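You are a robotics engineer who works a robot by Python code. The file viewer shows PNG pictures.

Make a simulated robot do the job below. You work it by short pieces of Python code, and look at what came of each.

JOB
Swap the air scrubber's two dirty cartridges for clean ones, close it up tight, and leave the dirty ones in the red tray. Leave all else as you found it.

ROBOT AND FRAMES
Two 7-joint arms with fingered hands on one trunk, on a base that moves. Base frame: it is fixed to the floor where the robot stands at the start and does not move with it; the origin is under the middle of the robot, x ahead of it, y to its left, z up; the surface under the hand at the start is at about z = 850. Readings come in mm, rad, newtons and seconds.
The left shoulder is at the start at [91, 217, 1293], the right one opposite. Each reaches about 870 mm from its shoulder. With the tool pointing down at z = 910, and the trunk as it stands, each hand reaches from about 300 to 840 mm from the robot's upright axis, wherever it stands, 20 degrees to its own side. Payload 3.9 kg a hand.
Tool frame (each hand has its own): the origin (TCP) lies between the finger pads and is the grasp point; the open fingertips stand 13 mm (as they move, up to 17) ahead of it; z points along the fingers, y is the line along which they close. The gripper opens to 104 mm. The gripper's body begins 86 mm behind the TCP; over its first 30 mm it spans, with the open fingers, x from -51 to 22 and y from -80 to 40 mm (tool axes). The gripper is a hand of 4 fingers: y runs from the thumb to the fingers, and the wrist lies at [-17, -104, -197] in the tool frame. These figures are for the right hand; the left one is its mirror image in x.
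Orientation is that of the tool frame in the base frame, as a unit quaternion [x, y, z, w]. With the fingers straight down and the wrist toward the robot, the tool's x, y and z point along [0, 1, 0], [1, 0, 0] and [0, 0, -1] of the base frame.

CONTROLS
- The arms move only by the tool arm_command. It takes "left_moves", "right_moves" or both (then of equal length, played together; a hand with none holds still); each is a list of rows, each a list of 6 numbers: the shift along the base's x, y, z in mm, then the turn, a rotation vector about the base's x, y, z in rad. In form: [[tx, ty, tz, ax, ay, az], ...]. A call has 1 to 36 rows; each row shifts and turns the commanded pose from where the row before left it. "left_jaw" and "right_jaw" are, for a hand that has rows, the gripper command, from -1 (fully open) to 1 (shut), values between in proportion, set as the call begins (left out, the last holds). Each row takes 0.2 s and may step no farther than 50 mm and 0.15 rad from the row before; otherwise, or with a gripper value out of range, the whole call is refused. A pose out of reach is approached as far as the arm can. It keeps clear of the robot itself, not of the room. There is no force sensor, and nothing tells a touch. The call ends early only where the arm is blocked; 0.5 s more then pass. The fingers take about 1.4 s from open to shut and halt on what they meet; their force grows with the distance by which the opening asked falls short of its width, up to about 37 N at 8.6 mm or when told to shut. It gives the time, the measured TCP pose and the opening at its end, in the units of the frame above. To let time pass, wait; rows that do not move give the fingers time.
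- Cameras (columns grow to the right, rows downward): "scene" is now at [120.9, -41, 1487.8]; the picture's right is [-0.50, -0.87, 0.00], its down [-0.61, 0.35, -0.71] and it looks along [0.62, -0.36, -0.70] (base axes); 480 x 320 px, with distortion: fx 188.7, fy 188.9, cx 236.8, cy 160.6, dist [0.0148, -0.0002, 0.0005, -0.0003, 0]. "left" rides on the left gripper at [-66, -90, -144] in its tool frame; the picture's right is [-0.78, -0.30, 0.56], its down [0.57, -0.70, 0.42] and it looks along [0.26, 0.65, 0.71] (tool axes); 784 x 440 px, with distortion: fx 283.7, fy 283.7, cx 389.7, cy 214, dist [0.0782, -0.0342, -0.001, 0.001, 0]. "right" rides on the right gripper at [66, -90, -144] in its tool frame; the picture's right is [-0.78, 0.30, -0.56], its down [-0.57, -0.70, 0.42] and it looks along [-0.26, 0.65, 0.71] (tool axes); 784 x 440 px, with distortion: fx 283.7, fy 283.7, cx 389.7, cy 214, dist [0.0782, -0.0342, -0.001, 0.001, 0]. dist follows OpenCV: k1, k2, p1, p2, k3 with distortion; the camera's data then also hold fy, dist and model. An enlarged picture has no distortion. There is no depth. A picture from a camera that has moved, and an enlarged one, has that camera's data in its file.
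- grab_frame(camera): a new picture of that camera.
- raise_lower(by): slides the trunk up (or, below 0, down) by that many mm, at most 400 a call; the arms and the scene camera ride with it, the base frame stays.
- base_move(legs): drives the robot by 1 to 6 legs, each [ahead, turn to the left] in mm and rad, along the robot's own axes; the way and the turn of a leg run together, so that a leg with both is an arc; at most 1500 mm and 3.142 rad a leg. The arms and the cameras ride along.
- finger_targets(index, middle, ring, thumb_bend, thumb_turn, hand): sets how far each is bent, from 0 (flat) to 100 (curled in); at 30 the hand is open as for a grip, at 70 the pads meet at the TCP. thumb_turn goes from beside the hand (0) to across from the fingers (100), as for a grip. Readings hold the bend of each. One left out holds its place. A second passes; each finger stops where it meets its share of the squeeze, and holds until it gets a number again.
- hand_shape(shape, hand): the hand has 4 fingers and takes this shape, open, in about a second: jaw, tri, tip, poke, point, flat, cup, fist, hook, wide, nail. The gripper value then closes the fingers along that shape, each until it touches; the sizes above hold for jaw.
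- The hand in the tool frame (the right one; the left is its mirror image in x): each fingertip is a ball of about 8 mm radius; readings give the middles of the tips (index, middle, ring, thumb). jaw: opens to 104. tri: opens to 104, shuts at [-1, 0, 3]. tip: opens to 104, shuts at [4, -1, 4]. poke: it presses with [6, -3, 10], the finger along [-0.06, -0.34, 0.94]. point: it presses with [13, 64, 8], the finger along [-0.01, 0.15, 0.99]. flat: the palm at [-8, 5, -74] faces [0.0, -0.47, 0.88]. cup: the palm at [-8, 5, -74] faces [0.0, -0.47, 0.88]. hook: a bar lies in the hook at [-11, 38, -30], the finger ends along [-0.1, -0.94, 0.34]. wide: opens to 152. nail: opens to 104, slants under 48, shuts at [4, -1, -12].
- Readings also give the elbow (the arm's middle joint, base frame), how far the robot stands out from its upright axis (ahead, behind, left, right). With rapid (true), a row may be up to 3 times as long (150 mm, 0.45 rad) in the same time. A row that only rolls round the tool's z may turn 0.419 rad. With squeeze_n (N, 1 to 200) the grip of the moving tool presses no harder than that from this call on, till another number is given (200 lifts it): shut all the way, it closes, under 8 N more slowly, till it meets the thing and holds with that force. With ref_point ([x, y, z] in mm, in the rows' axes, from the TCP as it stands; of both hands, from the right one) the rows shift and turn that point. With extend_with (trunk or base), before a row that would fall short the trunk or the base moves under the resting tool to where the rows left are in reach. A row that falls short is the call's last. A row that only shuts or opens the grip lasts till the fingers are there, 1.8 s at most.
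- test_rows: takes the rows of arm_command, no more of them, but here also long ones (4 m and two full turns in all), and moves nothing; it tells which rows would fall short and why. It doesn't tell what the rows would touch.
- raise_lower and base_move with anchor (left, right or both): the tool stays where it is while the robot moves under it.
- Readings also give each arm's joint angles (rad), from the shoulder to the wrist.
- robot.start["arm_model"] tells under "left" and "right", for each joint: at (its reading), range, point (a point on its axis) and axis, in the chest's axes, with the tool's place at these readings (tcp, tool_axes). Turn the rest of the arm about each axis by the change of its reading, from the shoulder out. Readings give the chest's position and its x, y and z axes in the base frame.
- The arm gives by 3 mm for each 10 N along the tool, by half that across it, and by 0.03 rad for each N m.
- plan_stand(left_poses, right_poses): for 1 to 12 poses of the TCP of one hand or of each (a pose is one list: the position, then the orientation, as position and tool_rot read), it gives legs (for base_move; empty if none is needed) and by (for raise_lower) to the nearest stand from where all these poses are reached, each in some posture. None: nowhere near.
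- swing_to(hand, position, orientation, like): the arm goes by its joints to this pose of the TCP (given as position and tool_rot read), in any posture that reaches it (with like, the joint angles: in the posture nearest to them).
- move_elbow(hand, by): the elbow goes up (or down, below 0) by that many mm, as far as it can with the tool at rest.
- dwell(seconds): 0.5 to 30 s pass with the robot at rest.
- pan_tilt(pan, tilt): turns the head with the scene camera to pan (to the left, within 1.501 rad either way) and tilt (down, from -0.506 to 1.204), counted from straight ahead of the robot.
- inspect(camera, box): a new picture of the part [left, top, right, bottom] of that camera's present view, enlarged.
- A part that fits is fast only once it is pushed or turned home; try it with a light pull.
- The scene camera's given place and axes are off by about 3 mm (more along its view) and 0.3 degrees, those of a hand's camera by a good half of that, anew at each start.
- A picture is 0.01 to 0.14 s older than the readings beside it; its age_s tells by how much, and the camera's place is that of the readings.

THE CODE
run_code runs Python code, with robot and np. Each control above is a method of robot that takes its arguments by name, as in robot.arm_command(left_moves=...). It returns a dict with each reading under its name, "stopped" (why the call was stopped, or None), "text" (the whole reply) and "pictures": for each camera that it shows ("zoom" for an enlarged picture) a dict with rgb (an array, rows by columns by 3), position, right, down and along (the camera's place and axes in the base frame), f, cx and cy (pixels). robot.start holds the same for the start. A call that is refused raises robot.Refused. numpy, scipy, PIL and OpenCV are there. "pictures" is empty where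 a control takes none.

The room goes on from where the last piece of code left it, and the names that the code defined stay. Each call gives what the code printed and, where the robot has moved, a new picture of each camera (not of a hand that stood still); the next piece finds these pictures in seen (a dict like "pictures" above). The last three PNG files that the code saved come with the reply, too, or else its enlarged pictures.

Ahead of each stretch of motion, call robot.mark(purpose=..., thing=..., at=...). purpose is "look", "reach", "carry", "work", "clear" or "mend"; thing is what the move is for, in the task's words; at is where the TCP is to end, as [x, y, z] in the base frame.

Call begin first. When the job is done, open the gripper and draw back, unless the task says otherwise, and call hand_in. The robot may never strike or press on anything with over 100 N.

Request:
begin()

```text
The code runs in /workdir/runs/start0.
time_s: 0.0
left_position: [601.0, 74.5, 1275.9]
left_tool_rot: [0.707, 0.708, 0.0, 0.0]
left_gripper_width: 103.8
left_shape: jaw
left_bend: [30.0, 30.0, 30.0, 30.0, 98.0]
left_fingertips: [[-12.3, 58.8, 3.1], [11.6, 59.3, 4.0], [35.7, 60.0, 0.2], [0.1, -60.0, 0.9]]
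left_joint angles: [1.628, 1.012, -1.007, 1.531, -1.84, 1.525, -2.288]
left_elbow: [325.8, 369.8, 1373.3]
right_position: [435.0, -411.0, 1275.1]
right_tool_rot: [0.707, 0.707, 0.0, 0.0]
right_gripper_width: 103.7
right_shape: jaw
right_bend: [30.0, 30.0, 30.0, 30.0, 98.0]
right_fingertips: [[11.8, 59.1, 2.6], [-11.7, 60.8, 3.9], [-34.3, 58.8, 0.0], [1.1, -59.9, 0.9]]
right_joint angles: [0.188, 1.199, 0.642, 2.238, 1.363, -1.899, 0.478]
right_elbow: [130.2, -497.5, 1190.7]
trunk travel left (down, up): [-725.0, 215.0]
robot x, y, heading: [-0.4, -1.7, -0.001]
stands out: [679.0, 235.0, 443.0, 572.0]
chest position: [-0.9, -0.1, 1271.4]
chest axes: [[1.0, 0.0, -0.0002], [0.0, 1.0, 0.0001], [0.0002, -0.0001, 1.0]]
head pan, tilt: [-0.524, 0.78]
at 0 s; pictures: scene, right, left
```

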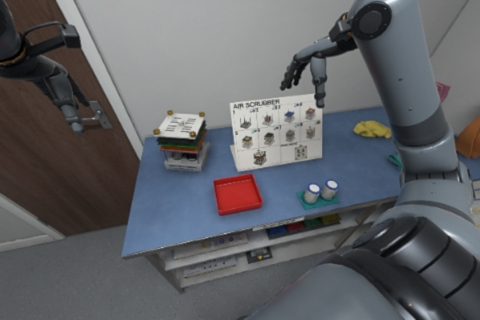

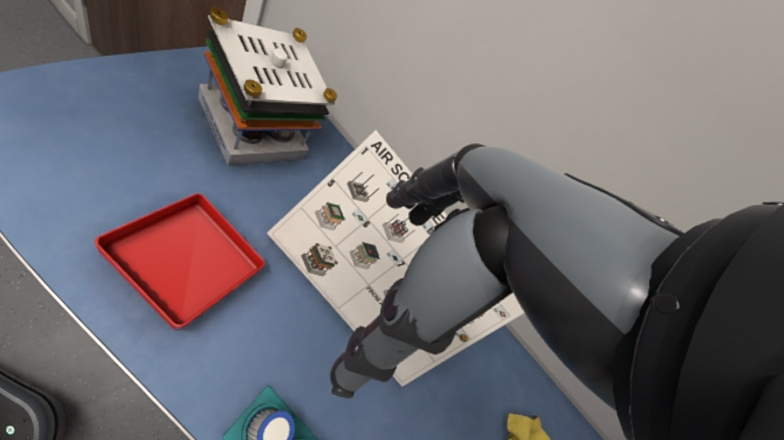

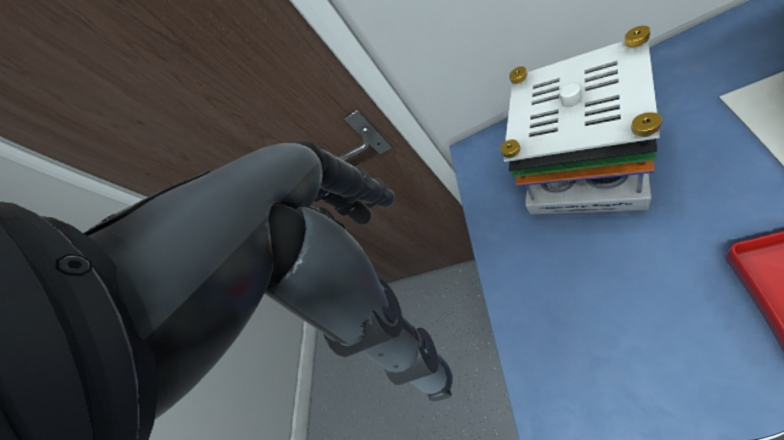

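```python
from PIL import Image
import cv2
print(robot.start.keys())
for k,v in robot.start['pictures'].items():
    print(k,{a:b for a,b in v.items() if a!='rgb'})
r=robot.inspect(camera='scene',box=[222,88,332,178])
print(r['text'])
Image.fromarray(r['pictures']['zoom']['rgb']).save('a.png')
r=robot.inspect(camera='scene',box=[140,100,230,180])
Image.fromarray(r['pictures']['zoom']['rgb']).save('b.png')
r=robot.inspect(camera='left',box=[480,15,690,225])
Image.fromarray(r['pictures']['zoom']['rgb']).save('c.png')
print(r['pictures']['zoom']['rgb'].shape, {a:b for a,b in r['pictures']['zoom'].items() if a!='rgb'})
```

```text
dict_keys(['stopped', 'text', 'time_s', 'left_position', 'left_tool_rot', 'left_gripper_width', 'left_shape', 'left_bend', 'left_fingertips', 'left_joint angles', 'left_elbow', 'right_position', 'right_tool_rot', 'right_gripper_width', 'right_shape', 'right_bend', 'right_fingertips', 'right_joint angles', 'right_elbow', 'trunk travel left (down, up)', 'robot x, y, heading', 'stands out', 'chest position', 'chest axes', 'head pan, tilt', 'pictures', 'arm_model'])
scene {'position': array([ 120.9,  -41. , 1487.8]), 'right': array([-0.5006, -0.8657,  0.    ]), 'down': array([-0.6092,  0.3522, -0.7105]), 'along': array([ 0.6151, -0.3557, -0.7037]), 'f': 188.7, 'cx': 236.8, 'cy': 160.6, 'fy': 188.9, 'dist': array([ 0.0148, -0.0002,  0.0005, -0.0003,  0.    ]), 'model': 'radial', 'age_s': 0.024}
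right {'position': array([ 344.7, -344.6, 1418.9]), 'right': array([ 0.2963, -0.7757,  0.5572]), 'down': array([-0.7008, -0.5729, -0.425 ]), 'along': array([ 0.6489, -0.2646, -0.7134]), 'f': 283.7, 'cx': 389.7, 'cy': 214.0, 'fy': 283.7, 'dist': array([ 0.0782, -0.0342, -0.001 ,  0.001 ,  0.    ]), 'model': 'radial', 'age_s': 0.02}
left {'position': array([ 512.7,    9.1, 1419.6]), 'right': array([-0.2961, -0.7754, -0.5578]), 'down': array([-0.7005,  0.5732, -0.425 ]), 'along': array([ 0.6494,  0.2648, -0.7129]), 'f': 283.7, 'cx': 389.7, 'cy': 214.0, 'fy': 283.7, 'dist': array([ 0.0782, -0.0342, -0.001 ,  0.001 ,  0.    ]), 'model': 'radial', 'age_s': 0.038}
3.56 times; it has an f, cx and cy of its own
(443, 784, 3) {'position': array([ 512.7,    9.1, 1419.6]), 'right': array([-0.2961, -0.7754, -0.5578]), 'down': array([-0.7005,  0.5732, -0.425 ]), 'along': array([ 0.6494,  0.2648, -0.7129]), 'f': 619.2, 'cx': -16.6, 'cy': 419.5, 'age_s': 0.038}
at 0 s; pictures: a.png, b.png, c.png
```

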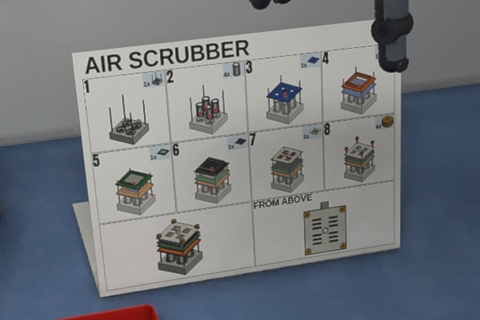

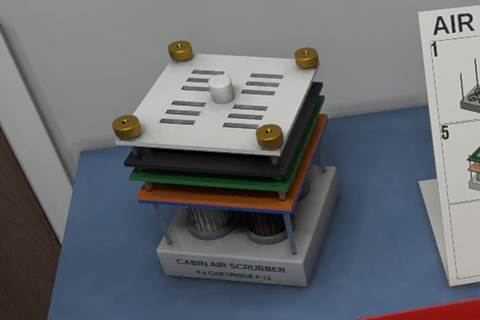

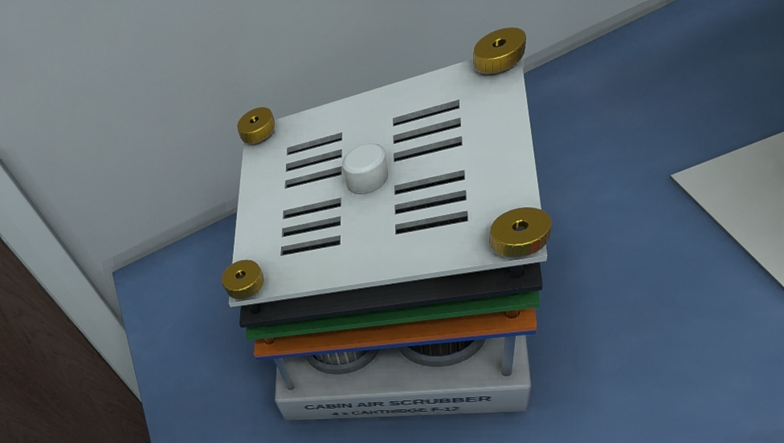

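```python
def zoom(cam,box,name=None,scale=1):
    r=robot.inspect(camera=cam,box=box)
    p=r['pictures']['zoom']
    if name:
        im=Image.fromarray(p['rgb'])
        if scale!=1: im=im.resize((int(im.width*scale),int(im.height*scale)),Image.LANCZOS)
        im.save(name)
    print(r['text'])
    return p
zoom('scene',[226,98,280,134],'a.png',2)
zoom('scene',[272,92,326,128],'b.png',2)
zoom('scene',[230,120,310,174],'c.png',2)
```

```text
8.89 times; it has an f, cx and cy of its own
8.89 times; it has an f, cx and cy of its own
5.93 times; it has an f, cx and cy of its own
at 0 s; pictures: a.png, b.png, c.png
```

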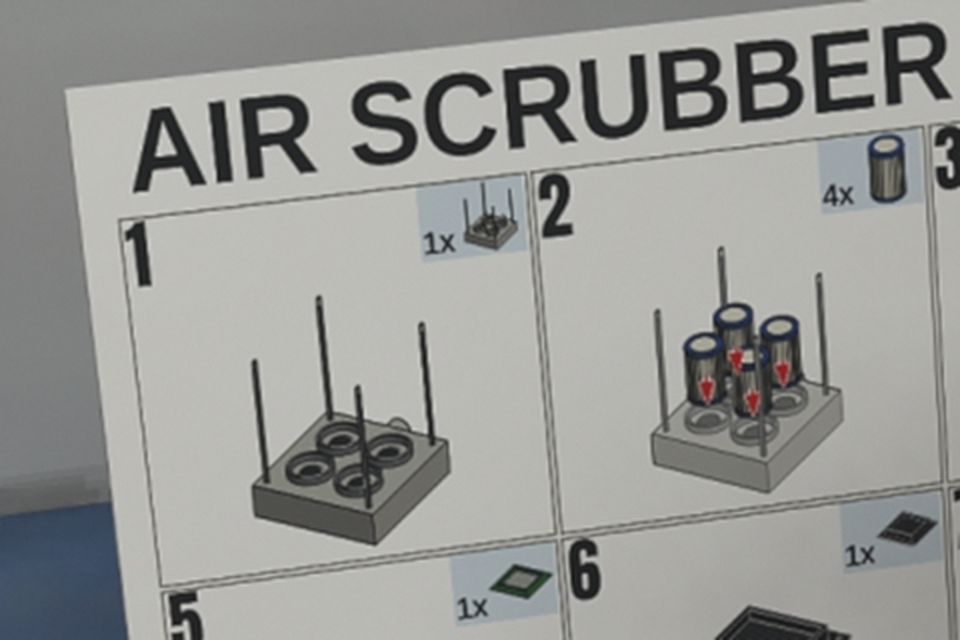

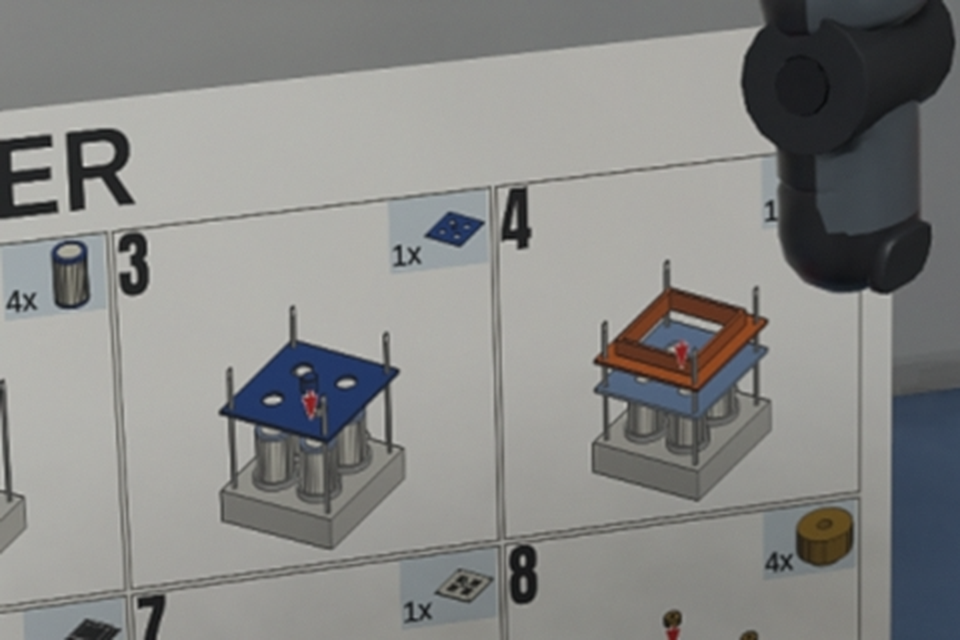

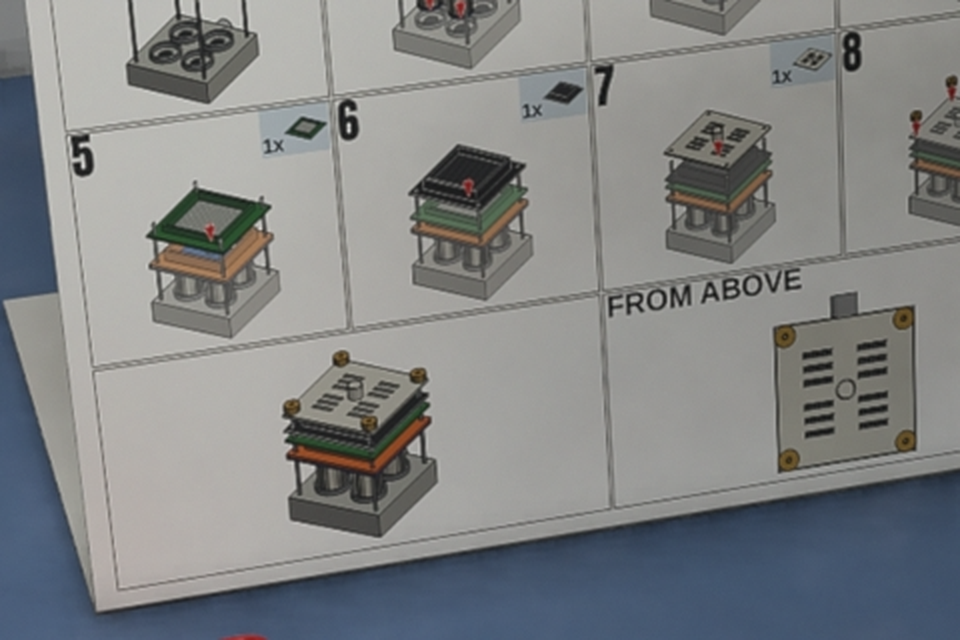

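```python
zoom('right',[270,130,450,290],'a.png',1.5)
zoom('right',[180,0,350,170],'b.png',1.5)
zoom('scene',[285,170,355,217],'c.png',2)
```

```text
2.79 times; it has an f, cx and cy of its own
2.70 times; it has an f, cx and cy of its own
6.83 times; it has an f, cx and cy of its own
at 0 s; pictures: a.png, b.png, c.png
```

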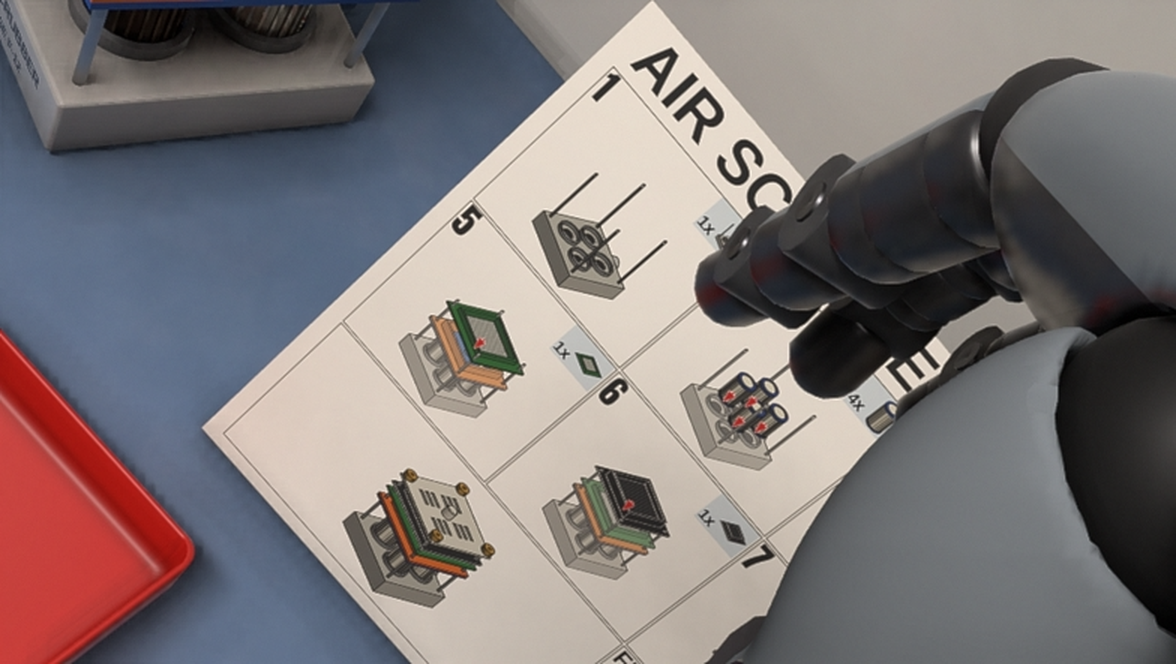

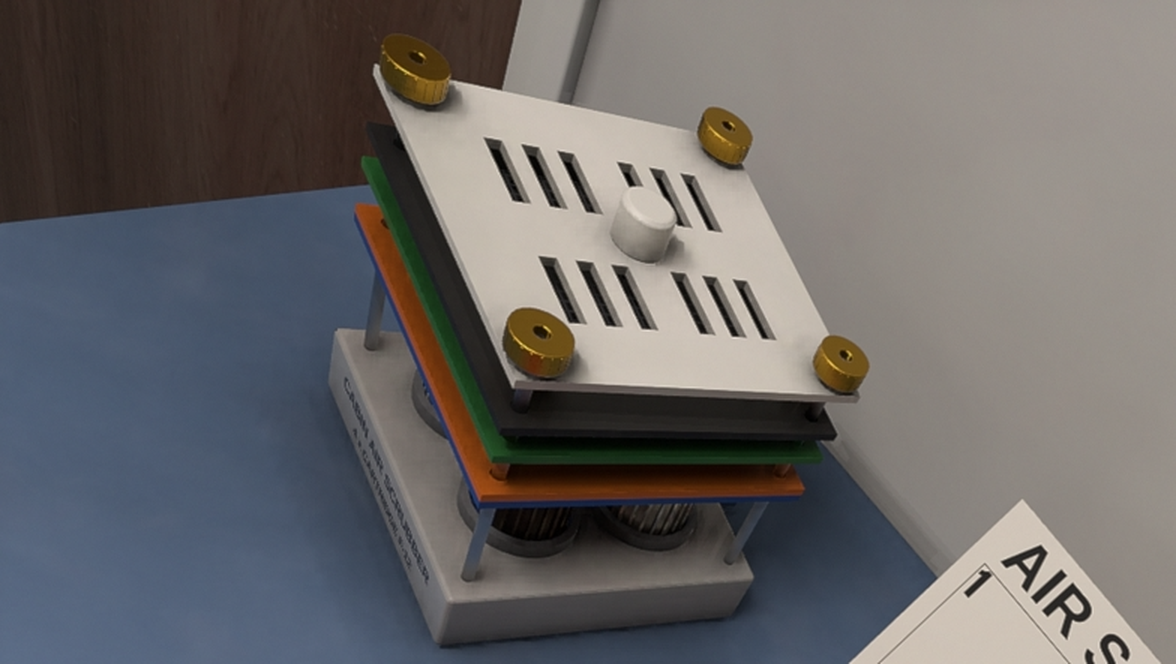

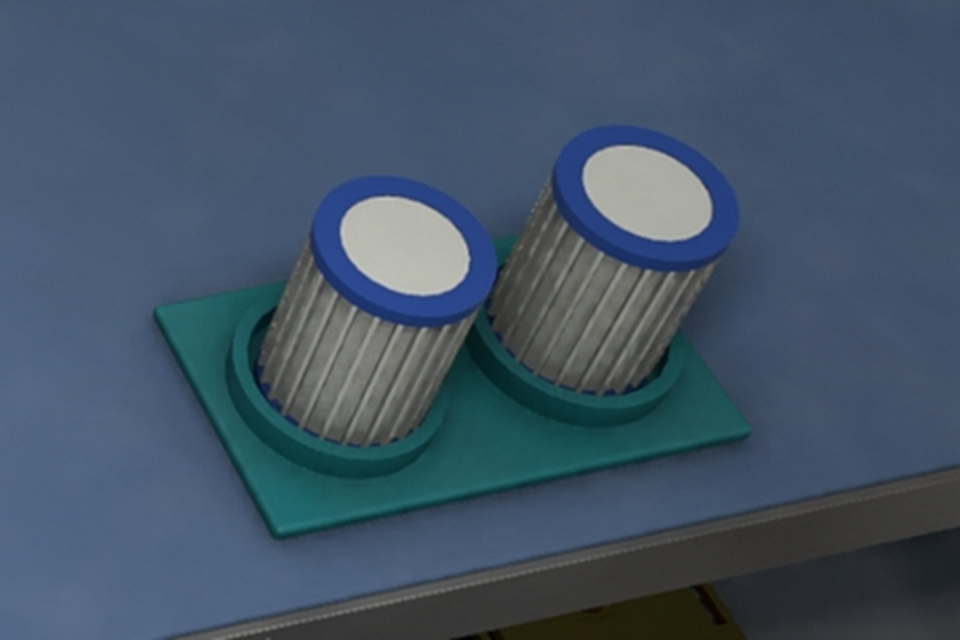

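```python
from scipy.spatial.transform import Rotation as Rot
from scipy.optimize import least_squares
np.set_printoptions(precision=2,suppress=True,linewidth=150)
def K(p): return np.array([[p['f'],0,p['cx']],[0,p.get('fy',p['f']),p['cy']],[0,0,1.]])
def Rm(p):
    M=np.array([p['right'],p['down'],p['along']],float)
    U,S,Vt=np.linalg.svd(M); return U@Vt
def ray(p,u,v):
    if 'dist' in p and p['dist'] is not None:
        x=cv2.undistortPointsIter(np.array([[[u,v]]],float),K(p),np.array(p['dist'],float),None,None,(3,100,1e-9))[0,0]
    else: x=[(u-p['cx'])/p['f'],(v-p['cy'])/p.get('fy',p['f'])]
    d=Rm(p).T@np.array([x[0],x[1],1.]); return np.array(p['position'],float),d/np.linalg.norm(d)
def proj(p,P):
    P=np.atleast_2d(np.array(P,float)); c=(Rm(p)@(P-p['position']).T).T
    d=np.array(p['dist'],float) if p.get('dist') is not None else np.zeros(5)
    return cv2.projectPoints(c,np.zeros(3),np.zeros(3),K(p),d)[0][:,0]
def onz(p,u,v,z):
    o,d=ray(p,u,v); return o+d*(z-o[2])/d[2]
def tri(*obs):
    A=np.zeros((3,3));b=np.zeros(3);rs=[ray(*o) for o in obs]
    for o,d in rs:
        M=np.eye(3)-np.outer(d,d);A+=M;b+=M@o
    P=np.linalg.solve(A,b)
    return P,np.array([np.linalg.norm(np.cross(P-o,d)) for o,d in rs])
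S0=robot.start['pictures']
zs=zoom('scene',[140,100,230,180]); zl=zoom('left',[480,15,690,225]); zr=zoom('right',[180,0,350,170])
# nuts top hole centres
obs={'FL':[(zs,126,122),(zl,240,274),(zr,417/1.5,57/1.5)],
     'FR':[(zs,269,132),(zl,520,226),(zr,541/1.5,332/1.5)],
     'BL':[(zs,179,46),(zl,254,119),(zr,728/1.5,126/1.5)],
     'BR':[(zs,306,54),(zl,499,43),(zr,845/1.5,355/1.5)],
     'knob':[(zs,220,83),(zl,365,159),(zr,649/1.5,207/1.5)],
     'baseFR bot':[(zs,307,286),(zl,527,411),(zr,441/1.5,644/1.5)],
     'baseFR top':[(zs,308,268),(zl,530,385),(zr,441/1.5,603/1.5)],
     'baseFL top':[(zs,157,251),(zl,277,399),(zr,337/1.5,330/1.5)],
     'lidFR':[(zs,281,151),(zl,546,258),(zr,514/1.5,381/1.5)],
     'lidFL':[(zs,115,140),(zl,229,301),(zr,377/1.5,65/1.5)],
     'blackFR':[(zs,285,172),(zl,541,286),(zr,503/1.5,429/1.5)],
     'greenFR':[(zs,288,186),(zl,539,305),(zr,495/1.5,456/1.5)],
     'orangeFR':[(zs,292,208),(zl,536,328),(zr,480/1.5,497/1.5)],
}
for k,o in obs.items(): print(k,*tri(*o), tri(*o[1:])[0])
s=S0['scene']
for n,uv in {'tableFL':(122,256),'tableBL':(145,138),'table front mid':(300,215),'table back':(350,110),'tray1':(214,181),'tray2':(252,175),'tray3':(262,204),'tray4':(219,213),'boardL':(237,171),'boardR':(322,157),'boardback':(230,146),'hold1':(297,193),'hold3':(339,202),'hold4':(305,209)}.items():
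    print(n,onz(s,*uv,850))
```

```text
4.01 times; it has an f, cx and cy of its own
2.18 times; it has an f, cx and cy of its own
2.70 times; it has an f, cx and cy of its own
FL [ 804.35  -71.81 1057.57] [5.85 3.75 3.3 ] [ 803.41  -71.11 1062.4 ]
FR [ 716.82 -187.23 1058.64] [5.01 3.45 2.95] [ 716.22 -186.42 1063.39]
BL [ 919.39 -157.56 1058.41] [6.11 4.89 2.63] [ 917.92 -156.82 1063.25]
BR [ 832.39 -272.91 1058.91] [5.98 4.53 2.77] [ 831.2  -271.66 1063.96]
knob [ 817.12 -172.4  1063.31] [6.18 3.86 3.38] [ 815.75 -171.72 1068.77]
baseFR bot [ 700.85 -190.64  851.4 ] [4.25 1.75 3.51] [ 700.07 -189.85  857.83]
baseFR top [ 698.1  -190.89  887.87] [9.42 6.74 6.55] [ 697.6  -188.19  898.41]
baseFL top [801.38 -56.22 889.33] [5.67 4.   3.76] [799.59 -56.21 896.66]
lidFR [ 700.99 -189.77 1043.64] [4.4  2.35 2.92] [ 701.   -188.31 1047.09]
lidFL [ 802.8   -56.98 1042.27] [5.42 3.72 3.12] [ 801.54  -56.74 1047.34]
blackFR [ 702.13 -190.28 1015.96] [3.73 2.11 2.5 ] [ 702.14 -188.98 1018.95]
greenFR [ 701.61 -190.1   998.37] [3.98 1.46 2.87] [ 701.66 -188.65 1001.5 ]
orangeFR [ 701.11 -189.82  970.58] [4.68 2.63 3.24] [ 700.85 -188.46  975.24]
tableFL [489.6  164.85 850.  ]
tableBL [1079.58  -18.57  850.  ]
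table front mid [ 312.76 -423.08  850.  ]
table back [  714.72 -1239.16   850.  ]
tray1 [ 619.28 -215.2   850.  ]
tray2 [ 565.56 -376.43  850.  ]
tray3 [ 421.53 -328.26  850.  ]
tray4 [ 470.47 -166.12  850.  ]
boardL [ 619.78 -330.54  850.  ]
boardR [ 491.77 -736.27  850.  ]
boardback [ 789.6  -386.76  850.  ]
hold1 [ 392.49 -482.36  850.  ]
hold3 [ 278.75 -594.91  850.  ]
hold4 [ 322.   -457.31  850.  ]
at 0 s; pictures: 011_zoom.png, 012_zoom.png, 013_zoom.png
```

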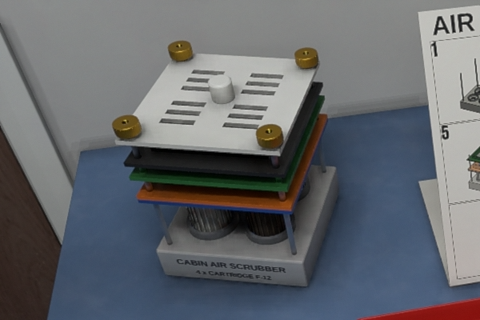

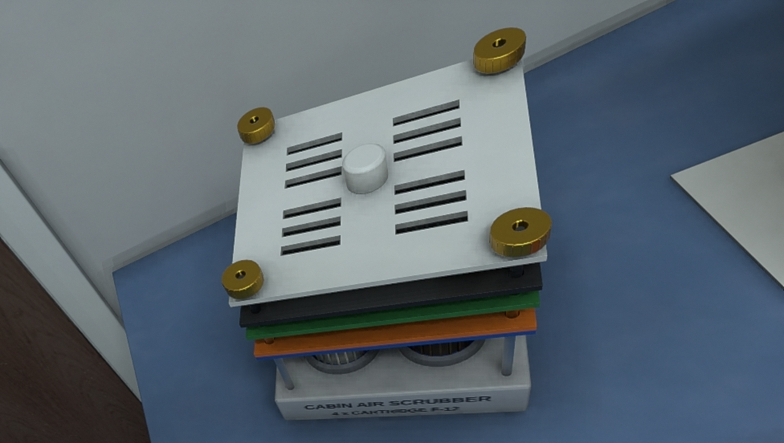

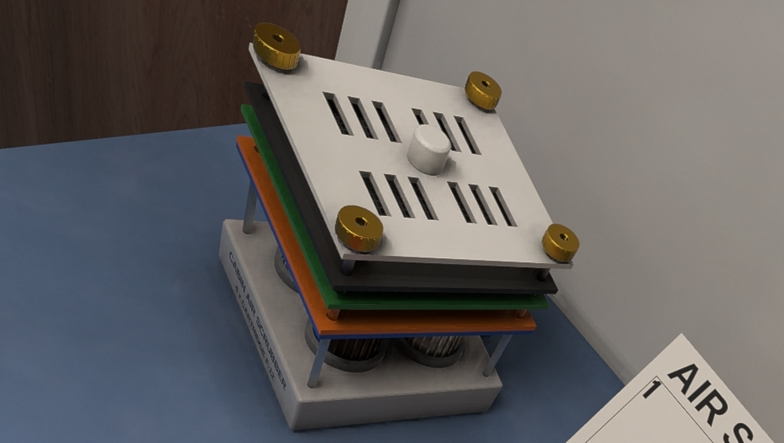

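```python
import json
am=robot.start['arm_model']
for h in am:
    print(h)
    if isinstance(am[h],dict):
        for k,v in am[h].items(): print('  ',k,v)
    else: print(am[h])
th=np.radians(-16.7)
Xt=np.array([np.cos(th),np.sin(th),0]);Yt=np.array([-np.sin(th),np.cos(th),0])
def topview(p,z,x0,x1,y0,y1,res=1.0,X=Xt,Y=Yt,O=np.zeros(3),grid=100):
    xs=np.arange(x1,x0,-res);ys=np.arange(y1,y0,-res)
    XX,YY=np.meshgrid(xs,ys,indexing='ij')
    P=O*np.array([1,1,0])+XX[...,None]*X+YY[...,None]*Y+np.array([0,0,z])
    uv=proj(p,P.reshape(-1,3)).reshape(len(xs),len(ys),2).astype(np.float32)
    im=cv2.remap(np.ascontiguousarray(p['rgb']),uv[...,0],uv[...,1],cv2.INTER_CUBIC)
    if grid:
        for x in np.arange(np.ceil(x0/grid)*grid,x1,grid):
            r=int(round((x1-x)/res));cv2.line(im,(0,r),(im.shape[1],r),(255,255,0),1);cv2.putText(im,'%d'%x,(2,r-2),0,0.4,(255,255,0))
        for y in np.arange(np.ceil(y0/grid)*grid,y1,grid):
            c=int(round((y1-y)/res));cv2.line(im,(c,0),(c,im.shape[0]),(255,255,0),1);cv2.putText(im,'%d'%y,(c+2,12),0,0.4,(255,255,0))
    return im
z=zoom('scene',[110,60,480,306])
Image.fromarray(topview(z,850,350,1150,-1200,400,1.4)).save('a.png')
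Image.fromarray(z['rgb']).resize((960,640),Image.LANCZOS).save('b.png')
zoom('scene',[140,200,360,320],'c.png',2)
```

```text
left
   at [1.62822, 1.01264, -1.00775, 1.53135, -1.83975, 1.52629, -2.28725]
   range [[-1.15192, 2.96706], [-0.40143, 2.56563], [-2.56563, 2.56563], [0.03491, 2.51327], [-2.86234, 2.86234], [-2.00713, 2.00713], [-3.00197, 3.00197]]
   point [[69.8, 153.7, 0.1], [90.3, 216.8, 20.8], [155.8, 269.8, 41.2], [324.2, 370.5, 99.1], [406.2, 307.5, 144.9], [496.7, 92.5, 200.3], [529.8, 92.5, 156.4]]
   axis [[0.0001, -0.9554, -0.2954], [-0.0575, -0.2949, 0.9538], [-0.7553, -0.6119, -0.2347], [0.3971, -0.1423, -0.9067], [-0.5508, 0.7533, -0.3594], [0.6022, 0.6569, 0.4537], [-0.6018, 0.0002, 0.7986]]
   slides [False, False, False, False, False, False, False]
   tcp [601.2, 75.6, 3.8]
   tool_axes [[0.0, 1.0, -0.0002], [1.0, 0.0, 0.0], [0.0, -0.0002, -1.0]]
right
   at [0.18797, 1.19834, 0.64246, 2.23786, 1.3638, -1.89892, 0.47839]
   range [[-1.15192, 2.96706], [-0.40143, 2.56563], [-2.56563, 2.56563], [0.03491, 2.51327], [-2.86234, 2.86234], [-2.00713, 2.00713], [-3.00197, 3.00197]]
   point [[69.8, -153.4, 0.1], [73.6, -222.8, 0.4], [83.7, -303.3, -30.2], [128.1, -496.5, -81.1], [195.7, -473.9, 6.7], [328.9, -427.6, 200.6], [362.0, -427.6, 156.7]]
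   axis [[-0.0001, -0.9553, 0.2956], [-0.9824, -0.0552, -0.1786], [0.1164, -0.9282, -0.3534], [-0.7057, -0.3277, 0.6282], [0.4771, 0.4357, 0.7632], [0.3676, -0.8878, 0.2771], [0.6019, 0.0, -0.7985]]
   slides [False, False, False, False, False, False, False]
   tcp [433.4, -410.8, 4.1]
   tool_axes [[0.0, 1.0, 0.0], [1.0, 0.0, 0.0002], [0.0002, 0.0, -1.0]]
1.31 times; it has an f, cx and cy of its own
2.19 times; it has an f, cx and cy of its own
at 0 s; pictures: a.png, b.png, c.png
```

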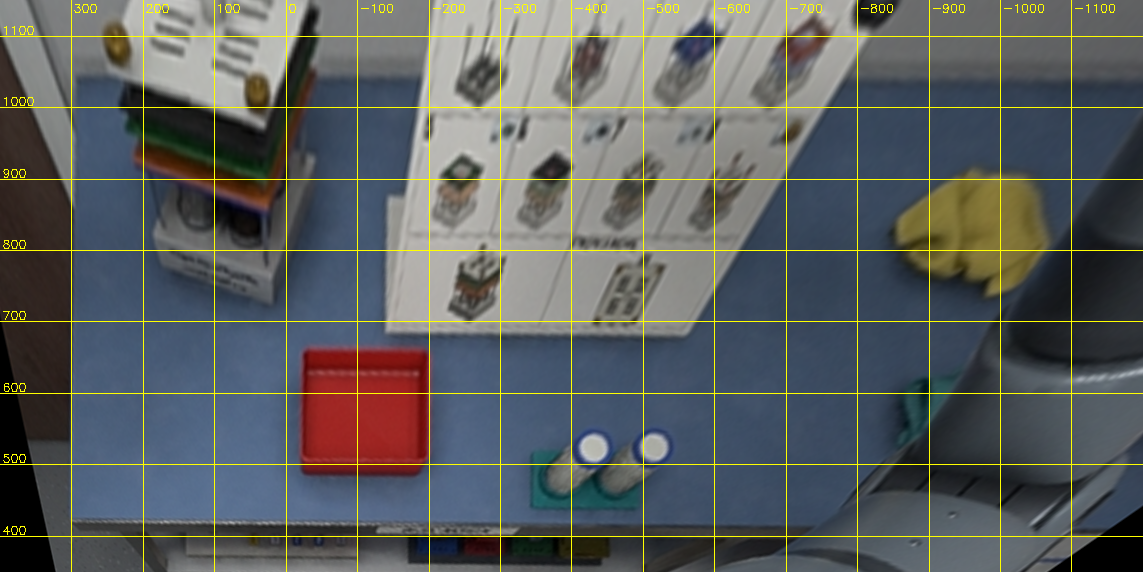

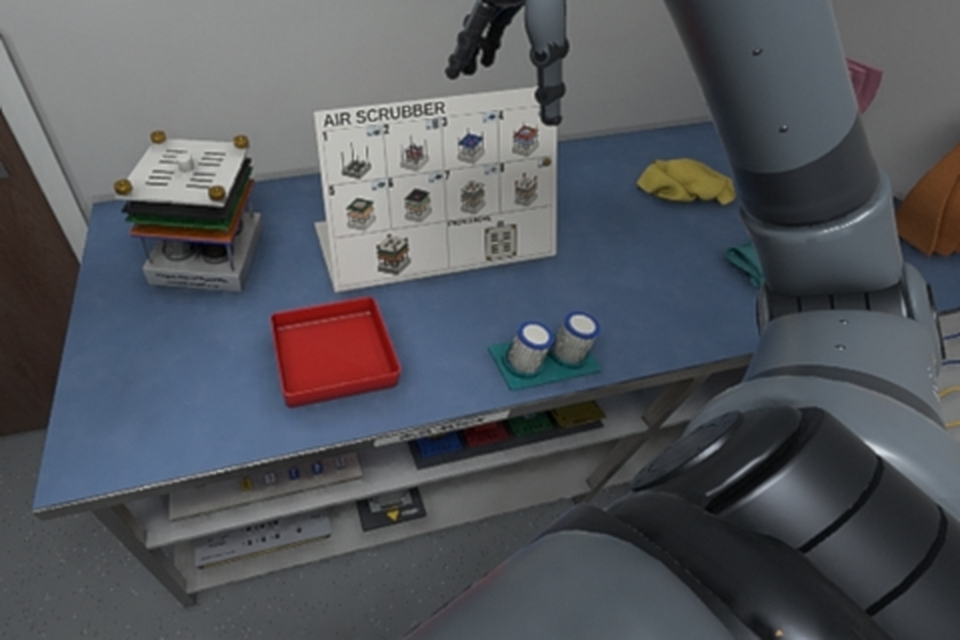

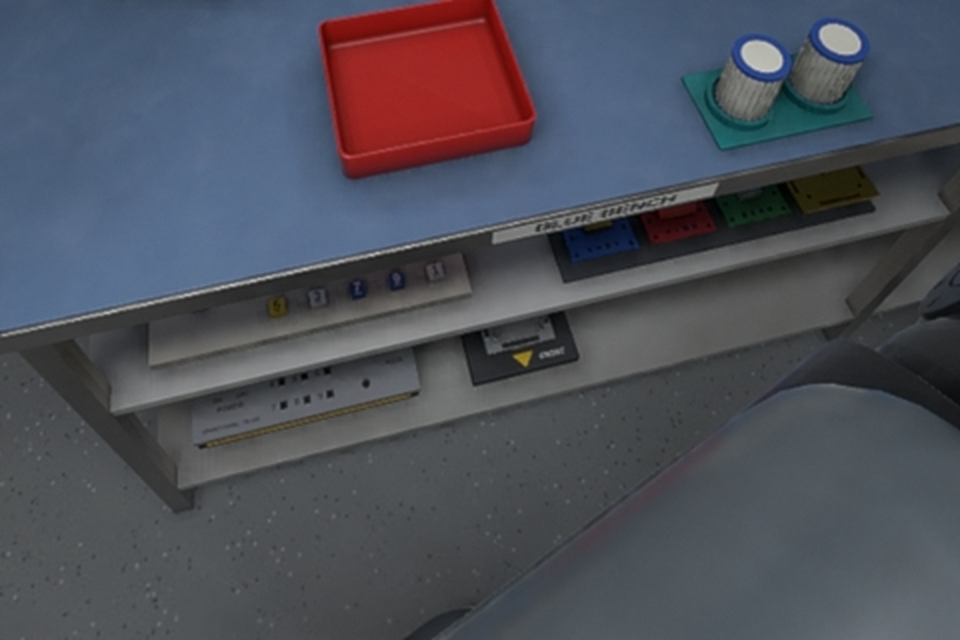

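```python
def rod(a,t):
    x,y,z=a;c=np.cos(t);s=np.sin(t);C=1-c
    return np.array([[c+x*x*C,x*y*C-z*s,x*z*C+y*s],[y*x*C+z*s,c+y*y*C,y*z*C-x*s],[z*x*C-y*s,z*y*C+x*s,c+z*z*C]])
AM={h:dict(at=np.array(am[h]['at']),rng=np.array(am[h]['range']),pt=np.array(am[h]['point']),ax=np.array([np.array(a)/np.linalg.norm(a) for a in am[h]['axis']]),tcp=np.array(am[h]['tcp']),R=Rot.from_matrix(np.array(am[h]['tool_axes']).T).as_matrix()) for h in ('left','right')}
def fk(h,q,jac=False):
    m=AM[h];R=np.eye(3);t=np.zeros(3);P=[];A=[]
    for i in range(7):
        P.append(R@m['pt'][i]+t);A.append(R@m['ax'][i])
        Ri=rod(m['ax'][i],q[i]-m['at'][i]);t=t+R@(m['pt'][i]-Ri@m['pt'][i]);R=R@Ri
    p=R@m['tcp']+t;RR=R@m['R']
    if jac:
        P=np.array(P);A=np.array(A)
        return p,RR,np.vstack([np.cross(A,p-P).T,A.T*200]),P
    return p,RR
def ik(h,p,R,q0,it=60,margin=0.05):
    m=AM[h];q=np.array(q0,float);lo=m['rng'][:,0]+margin;hi=m['rng'][:,1]-margin;mid=(lo+hi)/2
    lo=lo.copy();lo[3]=0.3
    for k in range(it):
        pp,RR,J,_=fk(h,q,True)
        e=np.r_[p-pp,200*Rot.from_matrix(R@RR.T).as_rotvec()]
        if np.linalg.norm(e)<0.3 and k>2: return q,True
        W=np.ones(7)
        for _ in range(3):
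            Jw=J*W;Jp=Jw.T@np.linalg.inv(Jw@Jw.T+25*np.eye(6))
            g=-0.1*((q-mid)/((hi-lo)/2))**7*(k<it//2)
            dq=Jp@e+(np.eye(7)-Jp@Jw)@(g*W)
            bad=((q+dq>hi)&(q>=hi-1e-6))|((q+dq<lo)&(q<=lo+1e-6))
            if not bad.any():break
            W[bad]=0
        dq*=min(1,0.3/np.abs(dq).max());q=np.clip(q+dq,lo,hi)
    return q,np.linalg.norm(e)<1
RD=np.array([[0,1,0],[1,0,0],[0,0,-1.]])
def Rz(a): return rod([0,0,1.],a)
def Rdown(yawdeg): return Rz(np.radians(yawdeg))@RD
def T(x,y,z=0): return x*Xt+y*Yt+np.array([0,0,z])
def toT(P): return np.array([P@Xt,P@Yt,P[2]])
NUT={'FL':np.array([804,-71.5,1060]),'FR':np.array([716.5,-187,1060]),'BL':np.array([918.7,-157,1060]),'BR':np.array([831.8,-272.3,1060])}
for k in NUT: print(k,toT(NUT[k]))
def yawrange(h,P,stand,zc,q0=None):
    # stand: x,y,heading(deg) in base frame
    Rb=Rz(np.radians(stand[2]));c=np.array([stand[0],stand[1],zc])
    p=Rb.T@(P-c);sh=np.array([91,217 if h=='left' else -217,0])
    y0=np.degrees(np.arctan2(*(p-sh)[[1,0]]))
    q,ok=ik(h,p,Rdown(y0),AM[h]['at'] if q0 is None else q0,200)
    if not ok: return None
    out=[]
    for sg in(-1,1):
        qq=q.copy();y=y0
        while abs(y-y0)<300:
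            q2,ok=ik(h,p,Rdown(y+sg*10),qq,30)
            if not ok or np.abs(q2-qq).max()>0.7:break
            qq=q2;y+=sg*10
        out.append(round(y+stand[2]))
    return out
print(robot.start['stands out'])
for (X,Y,hd) in [(130,0,0),(130,-40,-25),(130,-40,-45),(130,40,25),(130,40,45)]:
    P=T(X,Y);st=(P[0],P[1],hd-16.7)
    for zc in (1271,):
      for h in('left','right'):
        print((X,Y,hd),zc,h,{k:yawrange(h,NUT[k],st,zc) for k in NUT})
```

```text
FL [ 790.64  162.55 1060.  ]
FR [ 740.02   26.78 1060.  ]
BL [ 925.07  113.62 1060.  ]
BR [ 874.97  -21.79 1060.  ]
[679.0, 235.0, 443.0, 572.0]
(130, 0, 0) 1271 left {'FL': [-32, 98], 'FR': [-47, 103], 'BL': None, 'BR': [-37, 13]}
(130, 0, 0) 1271 right {'FL': [-53, 67], 'FR': [-122, 118], 'BL': None, 'BR': [-70, 50]}
(130, -40, -25) 1271 left {'FL': [-31, 289], 'FR': [-49, 271], 'BL': [-27, 73], 'BR': [-40, 80]}
(130, -40, -25) 1271 right {'FL': None, 'FR': None, 'BL': None, 'BR': None}
(130, -40, -45) 1271 left {'FL': [-22, 298], 'FR': [-40, 280], 'BL': [-20, 110], 'BR': [-44, 126]}
(130, -40, -45) 1271 right {'FL': None, 'FR': None, 'BL': None, 'BR': None}
(130, 40, 25) 1271 left {'FL': [-26, 34], 'FR': [-39, 31], 'BL': None, 'BR': None}
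(130, 40, 25) 1271 right {'FL': [-127, 133], 'FR': [-128, 222], 'BL': [-76, 64], 'BR': [-137, 103]}
(130, 40, 45) 1271 left {'FL': None, 'FR': None, 'BL': None, 'BR': None}
(130, 40, 45) 1271 right {'FL': [-121, 219], 'FR': [-96, 224], 'BL': [-111, 99], 'BR': [-154, 176]}
at 0 s; pictures: none, as the robot has not moved
```

```python
r0=S0['right']
for z in (0,100,200,300):
    print(z,[onz(r0,*uv,z)[:2] for uv in [(0,372),(40,395),(62,420),(62,439)]])
zoom('right',[0,330,160,440],'a.png')
zoom('left',[610,95,690,150],'b.png')
zoom('right',[215,65,295,115],'c.png')
```

```text
0 [array([222.26,  52.59]), array([219.23, -76.  ]), array([ 188.24, -169.26]), array([ 148.43, -202.32])]
100 [array([230.89,  24.6 ]), array([228.08, -94.93]), array([ 199.27, -181.61]), array([ 162.26, -212.34])]
200 [array([239.52,  -3.39]), array([ 236.92, -113.86]), array([ 210.29, -193.97]), array([ 176.09, -222.37])]
300 [array([248.15, -31.39]), array([ 245.76, -132.79]), array([ 221.32, -206.33]), array([ 189.93, -232.4 ])]
3.38 times; it has an f, cx and cy of its own
8.31 times; it has an f, cx and cy of its own
8.99 times; it has an f, cx and cy of its own
at 0 s; pictures: a.png, b.png, c.png
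```

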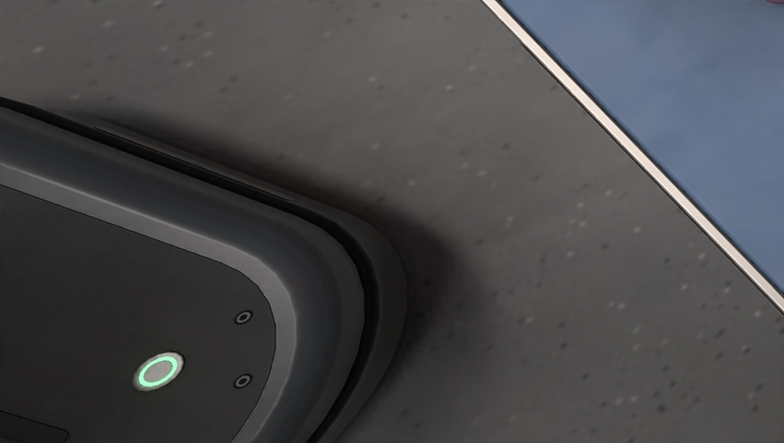

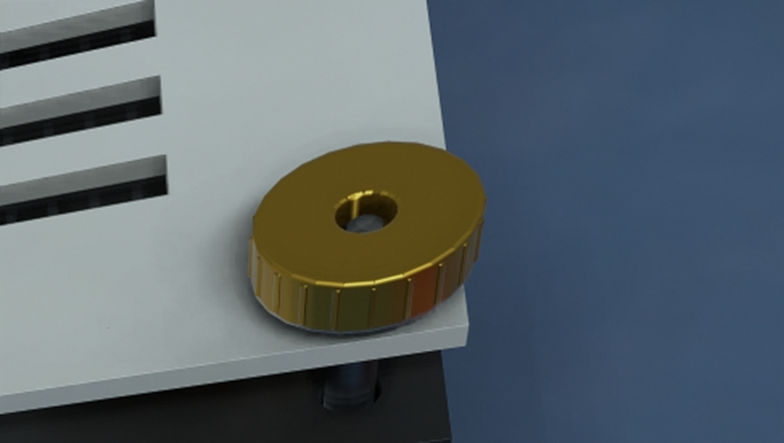

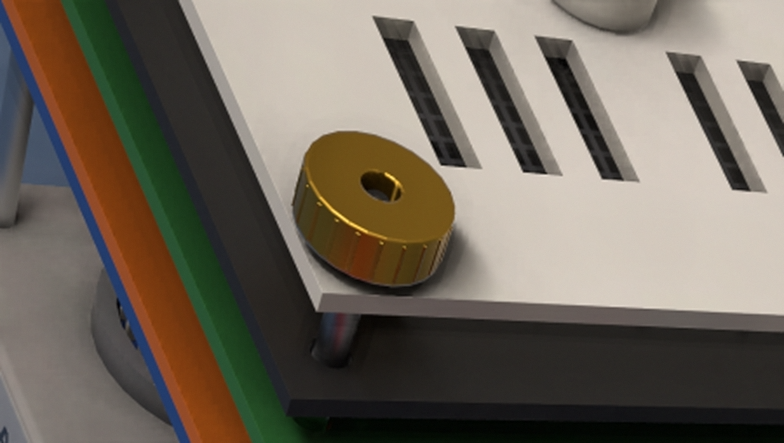

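```python
ST=robot.start
def pose(h,st=None):
    st=st or ST
    return np.array(st[h+'_position'],float),Rot.from_quat(st[h+'_tool_rot']).as_matrix()
def rowsto(p0,R0,seq):
    rows=[]
    for p,R in seq:
        rows.append(list(np.r_[p-p0,Rot.from_matrix(R@R0.T).as_rotvec()]));p0,R0=p,R
    return [[float(x) for x in r] for r in rows]
def virt(stand):
    Rb=Rz(np.radians(stand[2]));c=np.array([stand[0],stand[1],0])
    return lambda p,R:(Rb.T@(p-c),Rb.T@R)
P=T(110,59);stand=(P[0],P[1],40-16.7)
V=virt(stand)
p0,R0=pose('right')
n=NUT['BL']
seq=[V(n,Rdown(y)) for y in [0,-30,-60,-80,-100,-120]]
r=robot.test_rows(right_moves=rowsto(p0,R0,seq));print(r)
seq=[V(n,Rdown(y)) for y in [0,30,60,80,100,120]]
r=robot.test_rows(right_moves=rowsto(p0,R0,seq));print(r['text'])
```

```text
{'stopped': None, 'text': 'right hand would fall short: row 6 (row 6: the arm is stretched; short by 0.0 mm and 0.262 rad; no clear posture reaches the last pose from here; it does with the base 100.0 mm ahead and 0.0 to the left; it does with the tool turned by [-0.07, -0.524, 0.0] rad about the base axes; with extend_with the robot looks for a place from which the rows are in reach)\nright fingertips at the last pose, as now bent (base frame): [[618.0, -527.0, 1058.0], [603.0, -509.0, 1057.0], [590.0, -489.0, 1061.0], [706.0, -446.0, 1060.0]]', 'right hand would fall short': 'row 6 (row 6: the arm is stretched; short by 0.0 mm and 0.262 rad; no clear posture reaches the last pose from here; it does with the base 100.0 mm ahead and 0.0 to the left; it does with the tool turned by [-0.07, -0.524, 0.0] rad about the base axes; with extend_with the robot looks for a place from which the rows are in reach)', 'right fingertips at the last pose, as now bent (base frame)': [[618.0, -527.0, 1058.0], [603.0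, -509.0, 1057.0], [590.0, -489.0, 1061.0], [706.0, -446.0, 1060.0]], 'pictures': {}}
right hand would fall short: row 5, 6 (row 5: the arm is stretched; short by 2.0 mm and 0.279 rad; no clear posture reaches the last pose from here; it does with the base 200.0 mm ahead and 0.0 to the left; it does with the tool turned by [-0.332, -0.419, 0.0] rad about the base axes; with extend_with the robot looks for a place from which the rows are in reach)
right fingertips at the last pose, as now bent (base frame): [[639.0, -425.0, 1058.0], [662.0, -421.0, 1057.0], [686.0, -419.0, 1061.0], [665.0, -542.0, 1060.0]]
at 0 s; pictures: scene
```

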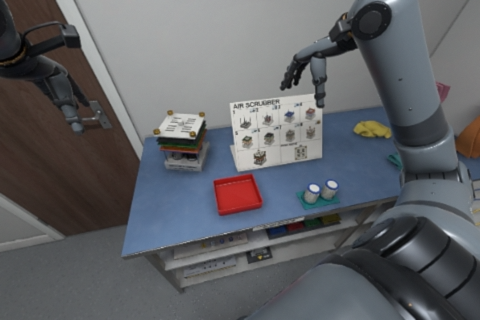

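```python
def short(r):
    t=r['text'].split('\n')[0]; return t[:150]
for k in ['FL','FR','BR','BL']:
    n=NUT[k]
    for sg in(-1,1):
        ys=[sg*y for y in range(0,200,15)]
        r=robot.test_rows(right_moves=rowsto(p0,R0,[V(n,Rdown(y)) for y in ys]));print(k,sg,short(r))
for nm,P in {'stack':T(520,95,870),'lid':T(670,230,870),'tray':T(575,-110,930),'c1':T(478,-385,920),'c2':T(478,-455,920),'C':T(560,-650,870)}.items():
    for y in(-127,-82,-37,8,53):
        r=robot.test_rows(right_moves=rowsto(p0,R0,[V(P+[0,0,200],Rdown(y)),V(P,Rdown(y))]));print(nm,y,short(r))
```

```text
FL -1 right hand would fall short: row 11, 12, 13, 14 (row 11: joint 3, 7 at its end (1 is at the shoulder); short by 1.0 mm and 0.105 rad; another posture 
FL 1 every row is in reach
FR -1 right hand would fall short: row 10, 11, 12, 13, 14 (row 10: joint 2, 7 at its end (1 is at the shoulder); short by 3.0 mm and 0.14 rad; another postu
FR 1 every row is in reach
BR -1 right hand would fall short: row 13, 14 (row 13: joint 6 at its end (1 is at the shoulder); short by 1.0 mm and 0.262 rad; no clear posture reaches th
BR 1 right hand would fall short: row 10, 11, 12, 13, 14 (row 10: joint 6 at its end (1 is at the shoulder); short by 1.0 mm and 0.262 rad; no clear postur
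BL -1 right hand would fall short: row 9, 10, 11, 12, 13, 14 (row 9: the arm is stretched; short by 0.0 mm and 0.297 rad; no clear posture reaches the last 
BL 1 right hand would fall short: row 7, 8, 9, 10, 11, 12, 13, 14 (row 7: the arm is stretched; short by 0.0 mm and 0.105 rad; no clear posture reaches the
stack -127 right hand would fall short: row 1, 2 (row 1: joint 1, 4 at its end (1 is at the shoulder); short by 208.0 mm and 1.885 rad; another posture of the ar
stack -82 right hand would fall short: row 1, 2 (row 1: joint 4 at its end (1 is at the shoulder); short by 217.0 mm and 1.396 rad; another posture of the arm r
stack -37 right hand would fall short: row 1, 2 (row 1: joint 4 at its end (1 is at the shoulder); short by 214.0 mm and 0.785 rad; another posture of the arm r
stack 8 right hand would fall short: row 1, 2 (row 1: joint 4 at its end (1 is at the shoulder); short by 200.0 mm and 0.192 rad; another posture of the arm r
stack 53 right hand would fall short: row 1, 2 (row 1: joint 4 at its end (1 is at the shoulder); short by 177.0 mm and 0.314 rad; another posture of the arm r
lid -127 right hand would fall short: row 1, 2 (row 1: joint 3, 7 at its end (1 is at the shoulder); short by 10.0 mm and 0.105 rad; another posture of the arm
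lid -82 every row is in reach
lid -37 every row is in reach
lid 8 every row is in reach
lid 53 every row is in reach
tray -127 right hand would fall short: row 1, 2 (row 1: joint 4 at its end (1 is at the shoulder); short by 164.0 mm and 1.798 rad; another posture of the arm r
tray -82 right hand would fall short: row 1, 2 (row 1: joint 4 at its end (1 is at the shoulder); short by 166.0 mm and 1.274 rad; another posture of the arm r
tray -37 right hand would fall short: row 1, 2 (row 1: joint 4 at its end (1 is at the shoulder); short by 159.0 mm and 0.716 rad; another posture of the arm r
tray 8 right hand would fall short: row 1, 2 (row 1: joint 4 at its end (1 is at the shoulder); short by 142.0 mm and 0.157 rad; another posture of the arm r
tray 53 right hand would fall short: row 1, 2 (row 1: joint 1, 4 at its end (1 is at the shoulder); short by 25.0 mm and 0.052 rad; another posture of the arm
c1 -127 right hand would fall short: row 1, 2 (row 1: joint 4 at its end (1 is at the shoulder); short by 391.0 mm and 2.077 rad; another posture of the arm r
c1 -82 right hand would fall short: row 1, 2 (row 1: joint 4 at its end (1 is at the shoulder); short by 385.0 mm and 1.431 rad; another posture of the arm r
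c1 -37 right hand would fall short: row 1, 2 (row 1: joint 4 at its end (1 is at the shoulder); short by 366.0 mm and 0.768 rad; another posture of the arm r
c1 8 right hand would fall short: row 1 (row 1: joint 1, 4 at its end (1 is at the shoulder); short by 285.0 mm and 0.157 rad; another posture of the arm r
c1 53 every row is in reach
c2 -127 right hand would fall short: row 1, 2 (row 1: joint 4 at its end (1 is at the shoulder); short by 440.0 mm and 2.077 rad; another posture of the arm r
c2 -82 right hand would fall short: row 1, 2 (row 1: joint 4 at its end (1 is at the shoulder); short by 424.0 mm and 1.414 rad; another posture of the arm r
c2 -37 right hand would fall short: row 1, 2 (row 1: joint 4 at its end (1 is at the shoulder); short by 397.0 mm and 0.75 rad; another posture of the arm re
c2 8 every row is in reach
c2 53 every row is in reach
C -127 every row is in reach
C -82 every row is in reach
C -37 every row is in reach
C 8 right hand would fall short: row 1, 2 (row 1: the arm is stretched; short by 16.0 mm and 0.0 rad; no clear posture reaches the last pose from here; wi
C 53 right hand would fall short: row 1, 2 (row 1: joint 6 at its end (1 is at the shoulder); short by 92.0 mm and 0.07 rad; no clear posture reaches the l
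at 0 s; pictures: scene
```

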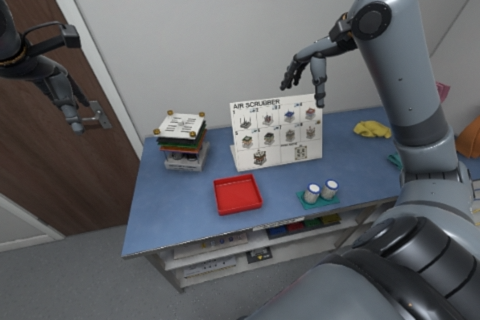

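```python
foot=toT(onz(S0['scene'],182,293,0));print('leg foot',foot)
assert foot[0]>415
def upd(r):
    global ST
    if 'right_position' in r: ST=r
    if r.get('stopped'): print('STOPPED',r['stopped'])
    return r
robot.mark(purpose='reach',thing='air scrubber',at=[684,-180,1275])
r=upd(robot.base_move(legs=[[125,0.407]]));print(r['text'])
r=upd(robot.pan_tilt(pan=-0.66,tilt=0.78));print(r['text'])
```

```text
leg foot [478.51 279.62   0.  ]
time_s: 2.2
left_position: [643.3, 332.3, 1275.2]
left_tool_rot: [0.55, 0.835, 0.0, 0.001]
left_gripper_width: 103.8
left_shape: jaw
left_bend: [30.0, 30.0, 30.0, 30.0, 98.0]
left_fingertips: [[-12.3, 58.8, 3.1], [11.6, 59.3, 4.0], [35.7, 60.0, 0.2], [0.1, -60.0, 0.9]]
left_joint angles: [1.628, 1.012, -1.009, 1.531, -1.84, 1.527, -2.288]
left_elbow: [273.7, 492.9, 1369.9]
right_position: [684.0, -181.7, 1275.2]
right_tool_rot: [0.55, 0.835, -0.001, 0.0]
right_gripper_width: 103.9
right_shape: jaw
right_bend: [30.0, 30.0, 30.0, 30.0, 98.0]
right_fingertips: [[11.8, 59.1, 2.6], [-11.7, 60.8, 3.9], [-34.9, 59.6, 0.5], [1.1, -59.9, 0.9]]
right_joint angles: [0.187, 1.197, 0.642, 2.239, 1.363, -1.899, 0.478]
right_elbow: [434.9, -379.2, 1189.2]
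trunk travel left (down, up): [-725.0, 215.0]
robot x, y, heading: [124.0, 23.1, 0.406]
stands out: [679.0, 235.0, 443.0, 572.0]
chest position: [120.5, 24.0, 1271.7]
chest axes: [[0.9182, 0.3961, 0.0001], [-0.3961, 0.9182, 0.0], [-0.0001, 0.0, 1.0]]
head pan, tilt: [-0.524, 0.78]
time_s: 3.3
left_position: [643.3, 332.7, 1275.1]
left_tool_rot: [0.549, 0.836, 0.0, 0.001]
left_gripper_width: 103.8
left_shape: jaw
left_bend: [30.0, 30.0, 30.0, 30.0, 98.0]
left_fingertips: [[-12.3, 58.8, 3.1], [11.6, 59.3, 4.0], [35.7, 60.0, 0.2], [0.1, -60.0, 0.9]]
left_joint angles: [1.628, 1.012, -1.009, 1.531, -1.84, 1.527, -2.288]
left_elbow: [272.3, 494.3, 1370.6]
right_position: [684.4, -181.2, 1275.1]
right_tool_rot: [0.549, 0.836, -0.001, 0.0]
right_gripper_width: 103.9
right_shape: jaw
right_bend: [30.0, 30.0, 30.0, 30.0, 98.0]
right_fingertips: [[11.8, 59.1, 2.6], [-11.7, 60.8, 3.9], [-34.9, 59.6, 0.5], [1.1, -59.9, 0.9]]
right_joint angles: [0.187, 1.197, 0.644, 2.239, 1.363, -1.899, 0.478]
right_elbow: [435.3, -376.2, 1193.7]
trunk travel left (down, up): [-725.0, 215.0]
robot x, y, heading: [123.9, 23.0, 0.408]
stands out: [679.0, 235.0, 443.0, 572.0]
chest position: [120.8, 24.1, 1271.7]
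chest axes: [[0.9179, 0.3968, -0.0003], [-0.3968, 0.9179, -0.0001], [0.0003, 0.0002, 1.0]]
head pan, tilt: [-0.66, 0.78]
at 3 s; pictures: scene, right, left
```

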